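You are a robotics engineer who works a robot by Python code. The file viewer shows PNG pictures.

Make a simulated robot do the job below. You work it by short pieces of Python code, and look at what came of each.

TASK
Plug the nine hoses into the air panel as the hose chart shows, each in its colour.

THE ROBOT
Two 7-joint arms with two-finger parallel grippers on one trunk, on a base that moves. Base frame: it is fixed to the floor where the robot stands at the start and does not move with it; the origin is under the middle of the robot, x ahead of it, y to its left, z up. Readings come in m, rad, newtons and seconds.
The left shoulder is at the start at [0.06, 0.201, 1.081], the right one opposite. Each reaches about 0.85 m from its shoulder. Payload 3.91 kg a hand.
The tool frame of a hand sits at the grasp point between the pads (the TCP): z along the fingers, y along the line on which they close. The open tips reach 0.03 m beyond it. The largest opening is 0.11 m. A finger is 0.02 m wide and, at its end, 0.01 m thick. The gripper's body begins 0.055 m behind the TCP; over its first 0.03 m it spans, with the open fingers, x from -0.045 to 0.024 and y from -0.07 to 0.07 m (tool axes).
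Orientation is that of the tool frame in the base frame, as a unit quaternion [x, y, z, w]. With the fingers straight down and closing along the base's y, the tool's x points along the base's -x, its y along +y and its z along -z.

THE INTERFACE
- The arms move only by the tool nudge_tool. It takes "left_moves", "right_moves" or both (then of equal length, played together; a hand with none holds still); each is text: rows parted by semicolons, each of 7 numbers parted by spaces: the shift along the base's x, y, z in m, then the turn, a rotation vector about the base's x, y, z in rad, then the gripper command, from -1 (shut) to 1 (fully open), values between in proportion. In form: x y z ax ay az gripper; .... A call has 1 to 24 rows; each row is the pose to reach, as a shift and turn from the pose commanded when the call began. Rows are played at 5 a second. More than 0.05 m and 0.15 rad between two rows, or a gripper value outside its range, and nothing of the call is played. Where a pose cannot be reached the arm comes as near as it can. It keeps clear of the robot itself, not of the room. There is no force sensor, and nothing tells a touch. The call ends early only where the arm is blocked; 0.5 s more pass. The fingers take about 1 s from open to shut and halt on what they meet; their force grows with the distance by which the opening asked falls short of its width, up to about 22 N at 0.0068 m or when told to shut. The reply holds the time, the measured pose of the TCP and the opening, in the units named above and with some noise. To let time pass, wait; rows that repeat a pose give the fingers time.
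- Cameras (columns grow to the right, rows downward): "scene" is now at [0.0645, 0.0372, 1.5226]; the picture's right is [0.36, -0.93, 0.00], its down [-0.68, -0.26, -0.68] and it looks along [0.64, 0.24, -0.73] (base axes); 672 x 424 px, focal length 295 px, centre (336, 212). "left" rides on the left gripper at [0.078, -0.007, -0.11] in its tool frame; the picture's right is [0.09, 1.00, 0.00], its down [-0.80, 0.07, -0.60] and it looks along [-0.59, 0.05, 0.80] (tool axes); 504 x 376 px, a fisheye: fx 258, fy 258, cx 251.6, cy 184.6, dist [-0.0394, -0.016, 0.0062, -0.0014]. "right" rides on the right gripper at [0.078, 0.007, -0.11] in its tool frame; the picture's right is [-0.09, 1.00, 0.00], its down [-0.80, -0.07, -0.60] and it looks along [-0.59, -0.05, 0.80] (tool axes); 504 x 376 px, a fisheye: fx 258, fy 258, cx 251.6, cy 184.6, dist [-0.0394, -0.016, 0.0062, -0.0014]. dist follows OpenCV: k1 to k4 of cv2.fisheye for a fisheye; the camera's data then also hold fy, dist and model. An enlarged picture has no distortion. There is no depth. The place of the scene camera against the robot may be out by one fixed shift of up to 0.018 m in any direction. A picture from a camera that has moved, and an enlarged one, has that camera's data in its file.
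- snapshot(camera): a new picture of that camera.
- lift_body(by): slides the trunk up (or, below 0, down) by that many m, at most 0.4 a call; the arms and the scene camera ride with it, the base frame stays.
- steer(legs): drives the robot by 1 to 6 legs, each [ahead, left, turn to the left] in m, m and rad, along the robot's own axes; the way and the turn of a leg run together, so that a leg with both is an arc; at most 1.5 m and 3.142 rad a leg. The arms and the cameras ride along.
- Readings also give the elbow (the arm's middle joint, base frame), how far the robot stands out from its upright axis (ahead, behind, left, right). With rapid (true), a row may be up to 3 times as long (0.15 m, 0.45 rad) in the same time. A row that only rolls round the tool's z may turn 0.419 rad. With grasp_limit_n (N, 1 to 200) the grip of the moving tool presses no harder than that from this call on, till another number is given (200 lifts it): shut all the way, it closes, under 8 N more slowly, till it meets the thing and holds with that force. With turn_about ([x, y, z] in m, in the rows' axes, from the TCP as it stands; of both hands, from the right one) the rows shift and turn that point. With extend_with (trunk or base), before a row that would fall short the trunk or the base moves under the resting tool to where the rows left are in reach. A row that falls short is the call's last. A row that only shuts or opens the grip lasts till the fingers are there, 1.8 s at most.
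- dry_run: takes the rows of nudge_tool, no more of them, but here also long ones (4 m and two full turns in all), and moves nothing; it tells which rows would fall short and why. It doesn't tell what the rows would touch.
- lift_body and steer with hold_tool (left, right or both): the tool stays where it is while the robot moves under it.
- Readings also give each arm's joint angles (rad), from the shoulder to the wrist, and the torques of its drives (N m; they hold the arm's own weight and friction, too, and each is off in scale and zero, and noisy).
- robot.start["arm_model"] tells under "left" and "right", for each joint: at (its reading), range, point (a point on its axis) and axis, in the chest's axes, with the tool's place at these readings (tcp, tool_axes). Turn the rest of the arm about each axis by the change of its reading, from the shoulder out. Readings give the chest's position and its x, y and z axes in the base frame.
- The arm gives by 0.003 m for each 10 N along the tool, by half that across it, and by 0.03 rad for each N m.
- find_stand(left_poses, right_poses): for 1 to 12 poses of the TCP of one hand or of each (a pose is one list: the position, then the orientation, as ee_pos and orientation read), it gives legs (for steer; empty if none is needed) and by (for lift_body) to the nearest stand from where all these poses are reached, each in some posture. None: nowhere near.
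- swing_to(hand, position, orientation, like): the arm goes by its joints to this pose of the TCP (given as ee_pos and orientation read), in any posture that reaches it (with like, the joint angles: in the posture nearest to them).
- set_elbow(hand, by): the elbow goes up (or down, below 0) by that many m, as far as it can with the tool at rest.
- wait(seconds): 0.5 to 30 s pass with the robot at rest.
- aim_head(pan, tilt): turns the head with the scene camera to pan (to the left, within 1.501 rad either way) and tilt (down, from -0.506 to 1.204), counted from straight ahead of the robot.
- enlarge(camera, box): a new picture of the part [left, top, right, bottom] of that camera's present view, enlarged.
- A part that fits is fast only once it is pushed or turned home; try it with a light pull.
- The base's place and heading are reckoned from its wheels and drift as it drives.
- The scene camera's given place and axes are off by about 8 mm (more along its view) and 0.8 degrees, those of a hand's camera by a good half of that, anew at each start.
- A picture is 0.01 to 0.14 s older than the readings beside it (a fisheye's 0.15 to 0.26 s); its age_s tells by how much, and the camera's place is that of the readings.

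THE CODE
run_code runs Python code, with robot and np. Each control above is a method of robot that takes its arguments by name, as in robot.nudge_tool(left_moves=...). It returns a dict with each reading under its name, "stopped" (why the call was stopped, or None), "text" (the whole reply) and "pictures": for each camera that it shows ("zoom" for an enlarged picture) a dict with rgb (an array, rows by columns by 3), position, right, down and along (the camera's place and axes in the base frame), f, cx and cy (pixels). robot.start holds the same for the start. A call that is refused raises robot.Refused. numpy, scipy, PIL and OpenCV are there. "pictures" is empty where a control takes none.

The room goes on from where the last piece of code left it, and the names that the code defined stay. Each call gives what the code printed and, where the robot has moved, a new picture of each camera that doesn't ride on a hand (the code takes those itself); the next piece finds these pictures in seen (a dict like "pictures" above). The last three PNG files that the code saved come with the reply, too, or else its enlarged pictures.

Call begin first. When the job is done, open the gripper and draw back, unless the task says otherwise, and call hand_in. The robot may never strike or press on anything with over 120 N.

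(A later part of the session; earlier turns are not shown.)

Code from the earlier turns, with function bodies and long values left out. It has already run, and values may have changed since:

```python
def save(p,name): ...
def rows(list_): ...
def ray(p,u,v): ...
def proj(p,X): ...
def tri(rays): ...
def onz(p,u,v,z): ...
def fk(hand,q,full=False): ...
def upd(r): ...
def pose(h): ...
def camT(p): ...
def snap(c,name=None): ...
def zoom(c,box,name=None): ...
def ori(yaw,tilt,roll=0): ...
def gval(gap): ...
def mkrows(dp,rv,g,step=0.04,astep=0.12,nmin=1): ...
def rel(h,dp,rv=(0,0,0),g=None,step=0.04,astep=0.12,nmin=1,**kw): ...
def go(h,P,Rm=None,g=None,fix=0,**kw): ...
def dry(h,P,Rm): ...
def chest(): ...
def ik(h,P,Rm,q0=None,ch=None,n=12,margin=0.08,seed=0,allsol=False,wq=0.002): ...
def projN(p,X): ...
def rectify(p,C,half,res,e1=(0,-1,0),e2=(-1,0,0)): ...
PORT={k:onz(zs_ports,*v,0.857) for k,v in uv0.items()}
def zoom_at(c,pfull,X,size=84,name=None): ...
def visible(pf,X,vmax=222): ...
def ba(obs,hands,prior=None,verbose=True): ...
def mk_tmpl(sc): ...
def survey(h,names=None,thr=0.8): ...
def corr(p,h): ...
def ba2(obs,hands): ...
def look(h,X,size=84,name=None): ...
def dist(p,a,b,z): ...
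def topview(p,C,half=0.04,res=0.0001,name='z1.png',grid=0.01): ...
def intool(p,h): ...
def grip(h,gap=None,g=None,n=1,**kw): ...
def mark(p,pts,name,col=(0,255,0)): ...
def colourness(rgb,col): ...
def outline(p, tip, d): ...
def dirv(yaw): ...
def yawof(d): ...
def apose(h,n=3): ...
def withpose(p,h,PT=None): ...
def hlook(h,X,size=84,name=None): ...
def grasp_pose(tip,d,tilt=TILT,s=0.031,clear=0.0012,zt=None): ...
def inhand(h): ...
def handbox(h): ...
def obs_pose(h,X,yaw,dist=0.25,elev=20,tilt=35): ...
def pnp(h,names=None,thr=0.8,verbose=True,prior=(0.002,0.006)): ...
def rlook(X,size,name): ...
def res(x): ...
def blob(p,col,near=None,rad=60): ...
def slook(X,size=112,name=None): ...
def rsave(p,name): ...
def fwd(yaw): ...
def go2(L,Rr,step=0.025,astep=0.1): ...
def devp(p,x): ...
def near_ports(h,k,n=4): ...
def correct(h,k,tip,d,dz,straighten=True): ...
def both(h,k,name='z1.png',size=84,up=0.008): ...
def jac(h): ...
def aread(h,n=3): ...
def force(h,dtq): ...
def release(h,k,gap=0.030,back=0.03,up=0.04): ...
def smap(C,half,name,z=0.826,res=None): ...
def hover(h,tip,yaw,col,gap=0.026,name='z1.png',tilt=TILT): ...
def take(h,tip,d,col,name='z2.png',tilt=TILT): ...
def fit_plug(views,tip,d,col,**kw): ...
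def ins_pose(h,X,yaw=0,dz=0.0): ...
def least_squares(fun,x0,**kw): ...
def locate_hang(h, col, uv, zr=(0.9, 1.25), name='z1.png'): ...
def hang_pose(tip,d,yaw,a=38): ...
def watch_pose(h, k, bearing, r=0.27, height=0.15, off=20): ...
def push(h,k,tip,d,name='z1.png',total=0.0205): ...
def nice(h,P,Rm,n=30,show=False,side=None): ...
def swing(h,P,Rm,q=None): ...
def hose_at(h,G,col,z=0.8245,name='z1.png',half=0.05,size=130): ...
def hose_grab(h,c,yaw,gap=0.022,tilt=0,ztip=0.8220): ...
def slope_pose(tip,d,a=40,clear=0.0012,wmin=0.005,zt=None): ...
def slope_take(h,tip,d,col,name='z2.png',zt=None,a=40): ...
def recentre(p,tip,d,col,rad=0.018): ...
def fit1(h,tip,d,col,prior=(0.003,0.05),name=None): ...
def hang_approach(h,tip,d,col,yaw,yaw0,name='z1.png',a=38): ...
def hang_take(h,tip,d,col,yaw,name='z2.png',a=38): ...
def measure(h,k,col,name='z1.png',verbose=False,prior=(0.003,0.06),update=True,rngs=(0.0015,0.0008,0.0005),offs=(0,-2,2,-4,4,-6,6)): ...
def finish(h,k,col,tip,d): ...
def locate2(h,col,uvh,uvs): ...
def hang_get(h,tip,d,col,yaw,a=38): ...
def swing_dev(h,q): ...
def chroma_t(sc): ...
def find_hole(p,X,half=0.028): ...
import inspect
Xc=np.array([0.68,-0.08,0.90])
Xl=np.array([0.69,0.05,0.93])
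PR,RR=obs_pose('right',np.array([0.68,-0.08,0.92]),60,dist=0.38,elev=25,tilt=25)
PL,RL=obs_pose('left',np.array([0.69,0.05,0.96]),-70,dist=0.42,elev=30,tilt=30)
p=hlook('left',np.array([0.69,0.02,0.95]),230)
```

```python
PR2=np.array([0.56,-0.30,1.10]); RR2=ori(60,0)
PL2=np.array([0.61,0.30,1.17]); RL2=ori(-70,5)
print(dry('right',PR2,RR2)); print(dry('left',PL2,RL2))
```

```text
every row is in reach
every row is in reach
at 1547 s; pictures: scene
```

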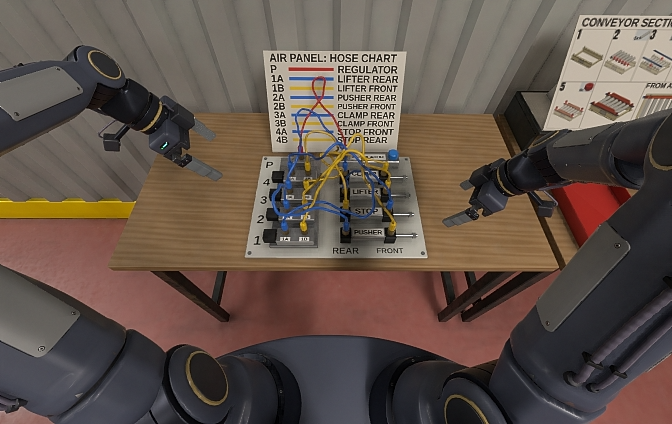

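```python
PR2=np.array([0.56,-0.29,1.08]); RR2=ori(55,50)
PL2=np.array([0.61,0.29,1.10]); RL2=ori(-70,50)
print(dry('right',PR2,RR2)); print(dry('left',PL2,RL2))
go('left',PL2,RL2,step=0.03); go('right',PR2,RR2,step=0.03)
p=hlook('right',np.array([0.69,-0.03,0.97]),220); rsave(p,'z1.png')
p=hlook('left',np.array([0.69,0.02,0.97]),220); rsave(p,'z2.png')
```

```text
every row is in reach
every row is in reach
at 1550 s; pictures: scene, z1.png, z2.png
```

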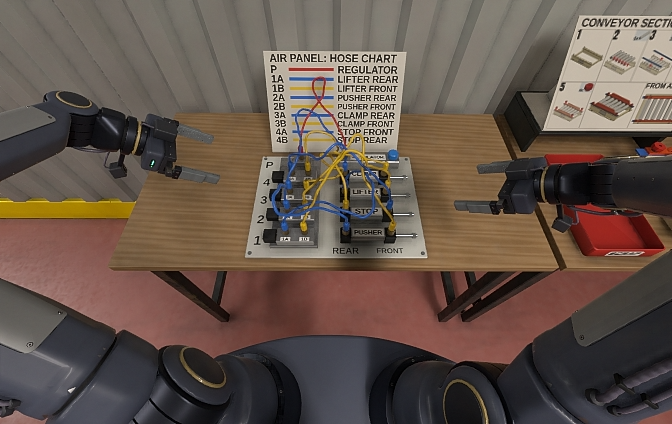

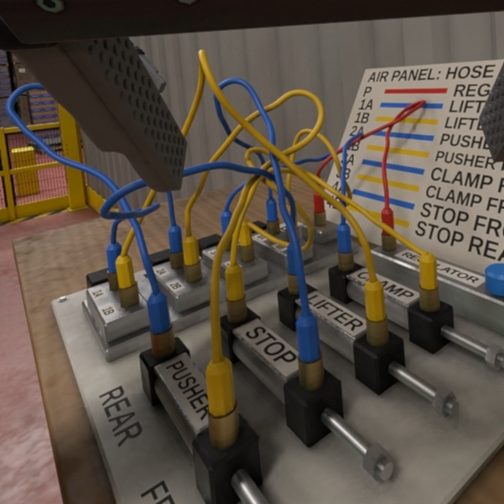

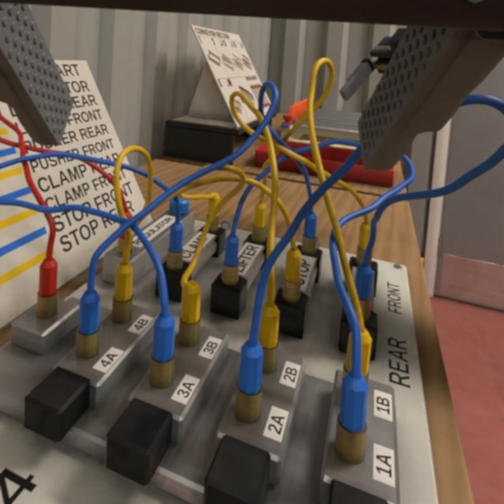

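```python
from PIL import Image, ImageDraw
def tile(h,k):
    p=hlook(h,np.array(PORT[k])+np.array([0,0,0.008]),44)
    im=Image.fromarray(np.ascontiguousarray(p['rgb'][::-1,::-1])).resize((220,220))
    ImageDraw.Draw(im).text((4,4),k+' '+h,fill=(255,255,255))
    return im
A=[('left',k) for k in ['P','4A','4B','3A','3B','2A','2B','1A','LIR','CLR']]
B=[('right',k) for k in ['REG','CLR','CLF','LIF','STR','STF','PUR','PUF','1B','2B']]
for L,n in ((A,'m1.png'),(B,'m2.png')):
    M=Image.new('RGB',(1100,440))
    for i,(h,k) in enumerate(L):
        M.paste(tile(h,k),((i%5)*220,(i//5)*220))
    M.save(n)
```

```text
at 1550 s; pictures: m1.png, m2.png
```

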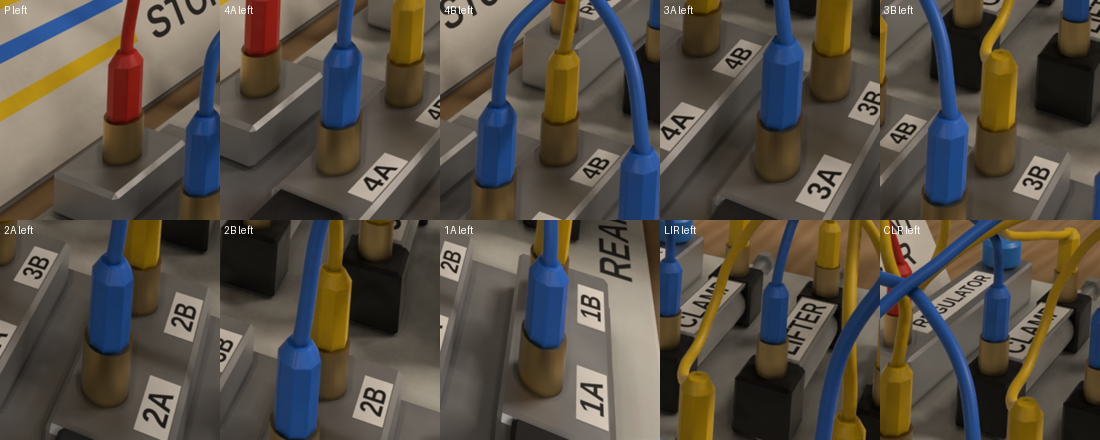

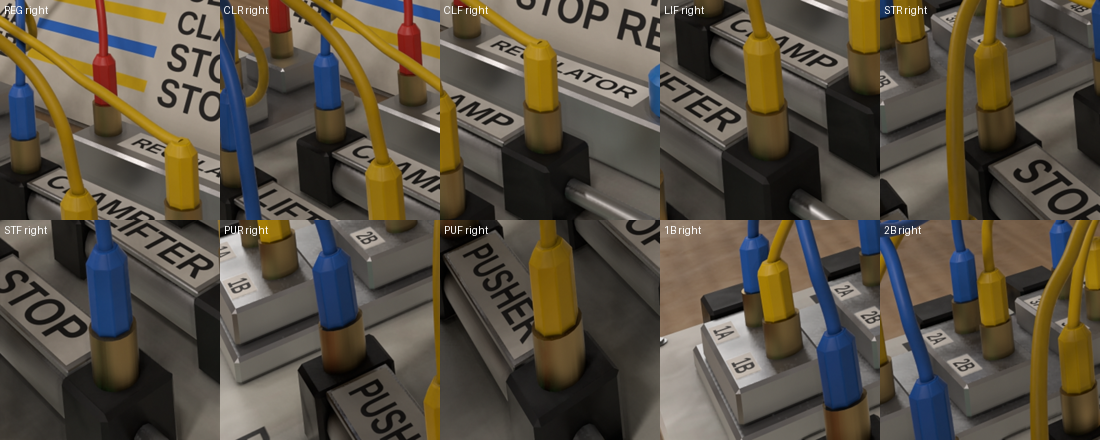

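```python
p=hlook('right',np.array([0.75,-0.06,0.95]),100); rsave(p,'z1.png')
p=hlook('left',np.array([0.73,0.02,0.94]),100); rsave(p,'z2.png')
zoom('scene',[295,125,405,205],'z3.png')
```

```text
at 1550 s; pictures: z1.png, z2.png, z3.png
```

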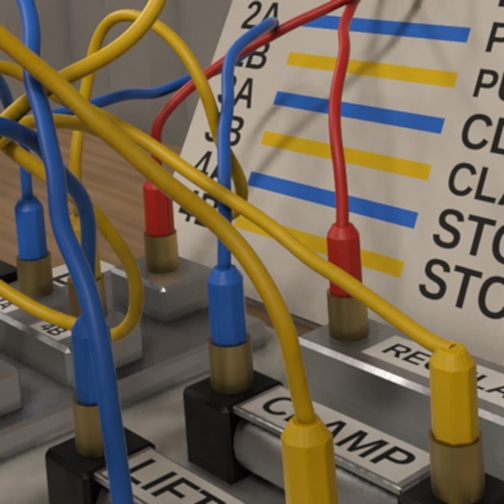

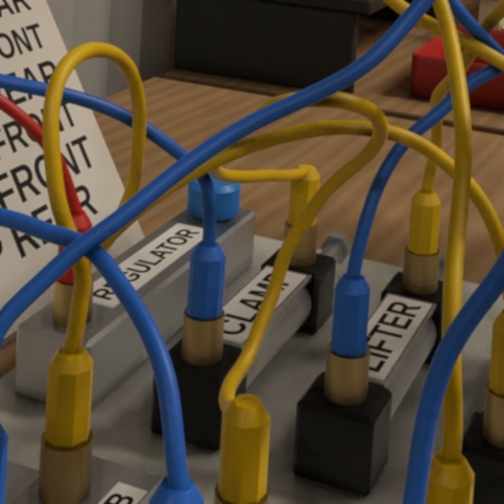

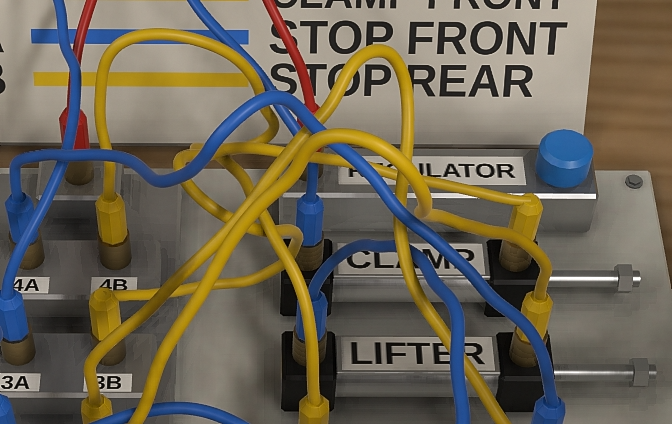

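```python
pR=hlook('right',np.array([0.75,-0.06,0.95]),100)
pL=hlook('left',np.array([0.73,0.02,0.94]),100)
pS=zoom('scene',[295,125,405,205],'z3.png')
print(ray(pR,250,250), ray(pS,300,200))
def dens(pl,n=200):
    pl=np.array(pl,float); s=np.r_[0,np.cumsum(np.linalg.norm(np.diff(pl,axis=0),axis=1))]
    t=np.linspace(0,s[-1],n); return np.c_[np.interp(t,s,pl[:,0]),np.interp(t,s,pl[:,1])]
def match(pa,pts,pb,plb):
    out=[]
    for (u,v) in pts:
        o1,d1=ray(pa,u,v); best=None
        for (u2,v2) in dens(plb):
            o2,d2=ray(pb,u2,v2)
            A=np.c_[d1,-d2]; t=np.linalg.lstsq(A,o2-o1,rcond=None)[0]
            e=np.linalg.norm(o1+t[0]*d1-o2-t[1]*d2)
            if best is None or e<best[0]: best=(e,o1+t[0]*d1)
        out.append(best[1]); print(np.round(best[1],4),round(best[0]*1000,1))
    return np.array(out)
fl=lambda L:[(503-x,503-y) for x,y in L]
HR=fl([(455,350),(400,312),(330,270),(280,238),(230,200),(170,160),(110,128),(50,120)])
HS=[(530,203),(480,190),(420,175),(350,163),(280,152),(220,148),(185,155)]
H1=match(pR,HR,pS,HS)
HL=fl([(245,402),(228,400),(240,370),(265,310),(290,240),(320,195),(360,160),(380,130),(360,103),(320,96),(270,103)])
HS2=[(104,298),(130,296),(180,290),(230,283),(270,272),(298,245),(290,230),(255,228),(225,215),(200,195),(180,170),(185,155)]
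H2=match(pL,HL,pS,HS2)
```

```text
(array([ 0.4789, -0.3964,  1.0853]), array([ 0.5977,  0.7373, -0.3149])) (array([ 0.1691, -0.0003,  1.5522]), array([ 0.6701, -0.0203, -0.742 ]))
[ 0.7598 -0.1496  0.9265] 21.2
[ 0.7411 -0.1443  0.9433] 18.4
[ 0.7185 -0.1378  0.9616] 13.5
[ 0.703  -0.1335  0.9747] 10.6
[ 0.6881 -0.1295  0.9892] 9.1
[ 0.6709 -0.1249  1.0041] 6.2
[ 0.6544 -0.1203  1.0161] 1.8
[0.7047 0.0018 0.9941] 0.0
[0.7354 0.0076 0.8612] 0.0
[ 0.7483 -0.004   0.8529] 0.0
[ 0.7459 -0.0093  0.8643] 0.3
[ 0.7385 -0.0151  0.8904] 0.2
[0.7137 0.0239 0.9402] 0.2
[0.7005 0.0297 0.9625] 0.1
[0.6859 0.0289 0.9784] 0.2
[0.6781 0.0318 0.9919] 0.3
[0.6834 0.041  1.0031] 0.3
[0.6993 0.0398 1.0028] 4.3
[0.7181 0.0417 0.9976] 14.3
at 1550 s; pictures: z3.png
```

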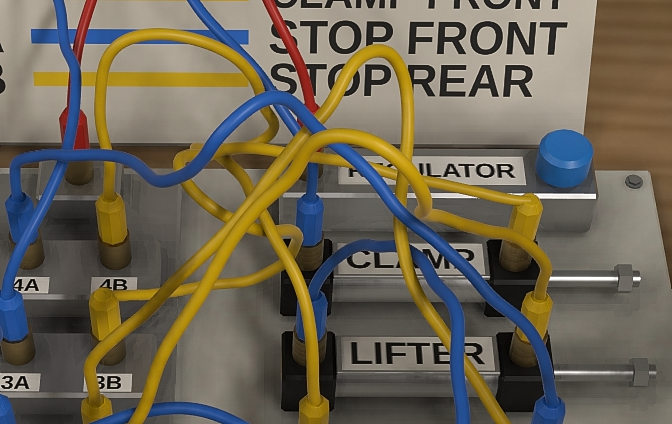

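```python
for nm,p,flip in (('R',pR,1),('L',pL,1),('S',pS,0)):
    for k in ['CLF','LIF','CLR','3B','4B','LIR','REG']:
        uv=np.array(proj(p,np.array(PORT[k]))).ravel()[:2]
        uv2=np.array(proj(p,np.array(PORT[k])+[0,0,0.035])).ravel()[:2]
        if flip: uv=503-uv; uv2=503-uv2
        print(nm,k,np.round(uv),np.round(uv2))
```

```text
R CLF [459. 457.] [453. 357.]
R LIF [318. 539.] [310. 428.]
R CLR [232. 361.] [225. 279.]
R 3B [-37. 343.] [-44. 268.]
R 4B [ 87. 300.] [ 81. 231.]
R LIR [ 98. 418.] [ 90. 329.]
R REG [349. 313.] [343. 238.]
L CLF [296. 224.] [300. 161.]
L LIF [417. 249.] [421. 183.]
L CLR [198. 312.] [202. 235.]
L 3B [235. 492.] [241. 390.]
L 4B [ 59. 438.] [ 64. 342.]
L LIR [342. 348.] [348. 268.]
L REG [ 68. 277.] [ 72. 204.]
S CLF [506. 203.] [515. 160.]
S LIF [519. 296.] [528. 255.]
S CLR [296. 205.] [297. 162.]
S 3B [ 98. 302.] [ 93. 260.]
S 4B [103. 208.] [ 98. 165.]
S LIR [300. 299.] [301. 258.]
S REG [296. 118.] [298.  74.]
at 1550 s; pictures: none, as the robot has not moved
```

```python
oS=np.array([11,43.]); oR=np.array([0,-1.]); oL=np.array([4,13.])
def fl2(L,o): return [(503-(x-o[0]),503-(y-o[1])) for x,y in L]
HR=fl2([(453,350),(400,312),(330,270),(280,238),(230,200),(170,160),(110,128),(50,120)],oR)
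HSa=np.array([(530,203),(480,190),(420,175),(350,163),(280,152),(220,148),(185,155)])-oS
H1=match(pR,HR,pS,HSa)
print()
HL=fl2([(245,402),(228,400),(240,370),(265,310),(290,240),(320,195),(360,160),(380,130),(360,103),(320,96),(270,103)],oL)
H2=match(pL,HL,pS,np.array(HS2)-oS)
```

```text
[ 0.7718 -0.1382  0.9191] 0.8
[ 0.7694 -0.1171  0.9276] 0.0
[ 0.792  -0.0583  0.9232] 0.0
[ 0.7894 -0.032   0.9316] 0.0
[ 0.7746 -0.019   0.9489] 0.0
[0.7634 0.006  0.9646] 0.1
[0.7516 0.0328 0.9774] 0.0
[0.7311 0.0486 0.983 ] 7.7

[0.701  0.0916 0.9161] 2.6
[0.7124 0.08   0.9082] 0.0
[0.722  0.0499 0.9029] 0.0
[0.7325 0.0045 0.9053] 0.2
[ 0.7293 -0.0104  0.9306] 0.1
[ 0.7159 -0.0069  0.9536] 0.2
[ 0.6996 -0.0067  0.9714] 0.3
[0.6861 0.0122 0.9906] 0.1
[0.688  0.0327 1.0053] 0.1
[0.6999 0.0432 1.0083] 0.1
[0.7183 0.0459 1.0034] 0.4
at 1550 s; pictures: none, as the robot has not moved
```

```python
from scipy.spatial.transform import Rotation as Rot
top=np.array(PORT['CLF'])+[0,0,0.037]
G=top+np.array([-0.002,0.026,0.011])
R0=ori(85,25)
print(type(R0))
M0=R0.as_matrix() if hasattr(R0,'as_matrix') else np.array(R0)
P0=G-0.015*M0[:,2]
for a in (0,30,55):
    Q=Rot.from_rotvec([np.radians(a),0,0]).as_matrix()
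    Pa=top+Q@(P0-top); Ma=Q@M0
    print(a,Pa,Ma[:,2],dry('right',Pa,Rot.from_matrix(Ma) if hasattr(R0,'as_matrix') else Ma))
Ph=np.array([0.765,-0.215,1.0])
print(dry('right',Ph,ori(85,40)))
go('right',np.array([0.74,-0.28,1.04]),ori(85,40),step=0.03)
go('right',Ph,ori(85,40),step=0.02)
pR2=hlook('right',top+np.array([0,0.03,0.02]),150); rsave(pR2,'z1.png')
p=snap('right'); rsave(p,'b.png')
```

```text
<class 'numpy.ndarray'>
0 [ 0.7713 -0.1164  0.9425] [ 0.0368  0.421  -0.9063] every row is in reach
30 [ 0.7713 -0.1313  0.9491] [ 0.0368  0.8178 -0.5744] every row is in reach
55 [ 0.7713 -0.1449  0.9481] [ 0.0368  0.9839 -0.175 ] every row is in reach
right hand would fall short: row 7 (row 7: joint 6, 7 at its end (1 is at the shoulder); short by 0.029 m and 0.244 rad; no clear posture reaches the last pose from here; it does with the base 0.1 m ahead and 0.0 to the left; it does with the tool turned by [0.052, -0.401, -0.332] rad about the base axes; with extend_with the robot looks for a place from which the rows are in reach)
go err right [ 0.0241  0.0014 -0.0052] 0.2709411419261253
go err right [ 0.046   0.0581 -0.0415] 0.24220983573668312
at 1555 s; pictures: scene, z1.png, b.png
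```

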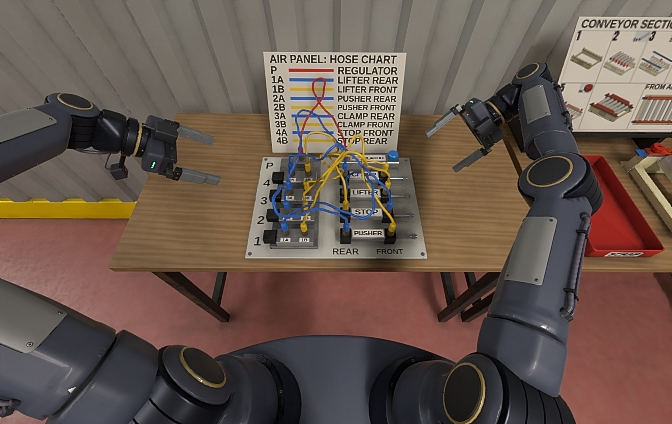

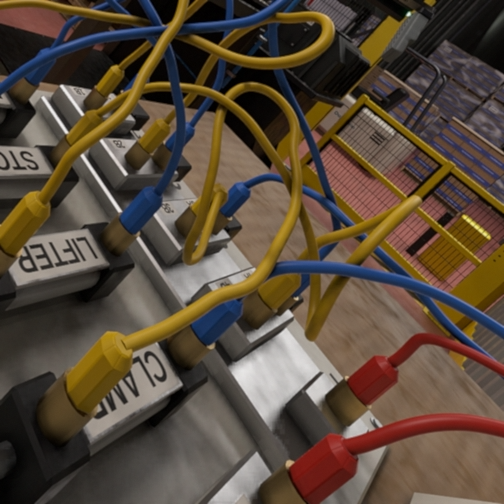

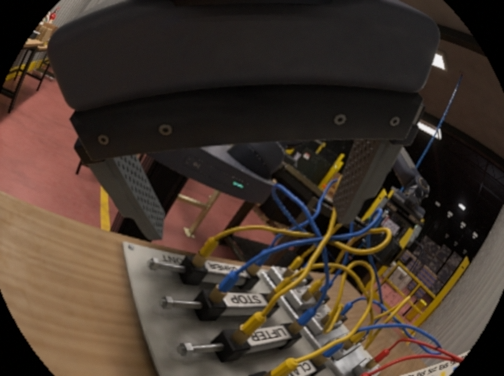

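```python
print(pose('right'))
tgt=[(np.array([0.62,-0.31,1.10]),ori(60,45)),(np.array([0.47,-0.36,1.15]),ori(30,25))]
for P,Rm in tgt:
    s=dry('right',P,Rm); print(s)
    if 'every row' not in str(s): break
    go('right',P,Rm,step=0.03)
PLf=np.array([0.50,0.42,1.15]); RLf=ori(-40,30)
s=dry('left',PLf,RLf); print(s)
if 'every row' in str(s): go('left',PLf,RLf,step=0.03)
print(pose('left')[0],pose('right')[0])
robot.wait(seconds=2)
zoom('scene',[240,100,440,265],'z1.png')
```

```text
(array([ 0.719 , -0.2731,  1.0415]), array([[ 0.8818, -0.3772, -0.2831],
       [-0.0632, -0.6893,  0.7217],
       [-0.4674, -0.6185, -0.6317]]))
every row is in reach
every row is in reach
every row is in reach
[0.5001 0.4201 1.1506] [ 0.4712 -0.3614  1.1527]
at 1564 s; pictures: scene, z1.png
```

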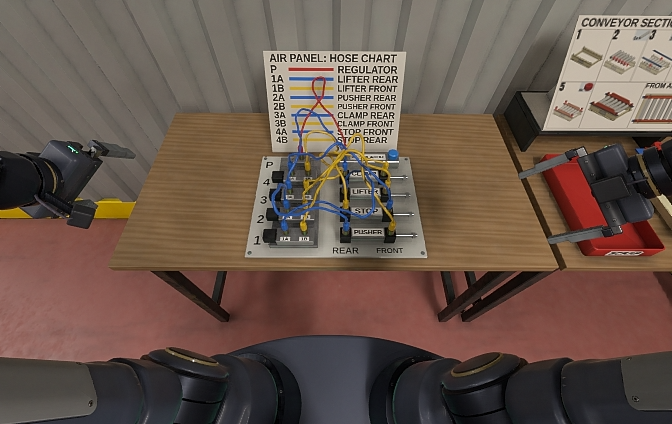

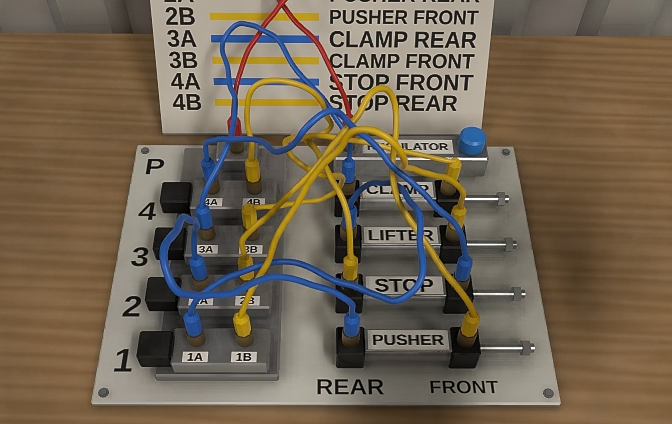

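Request:
hand_in()

```text
Handed in.
```

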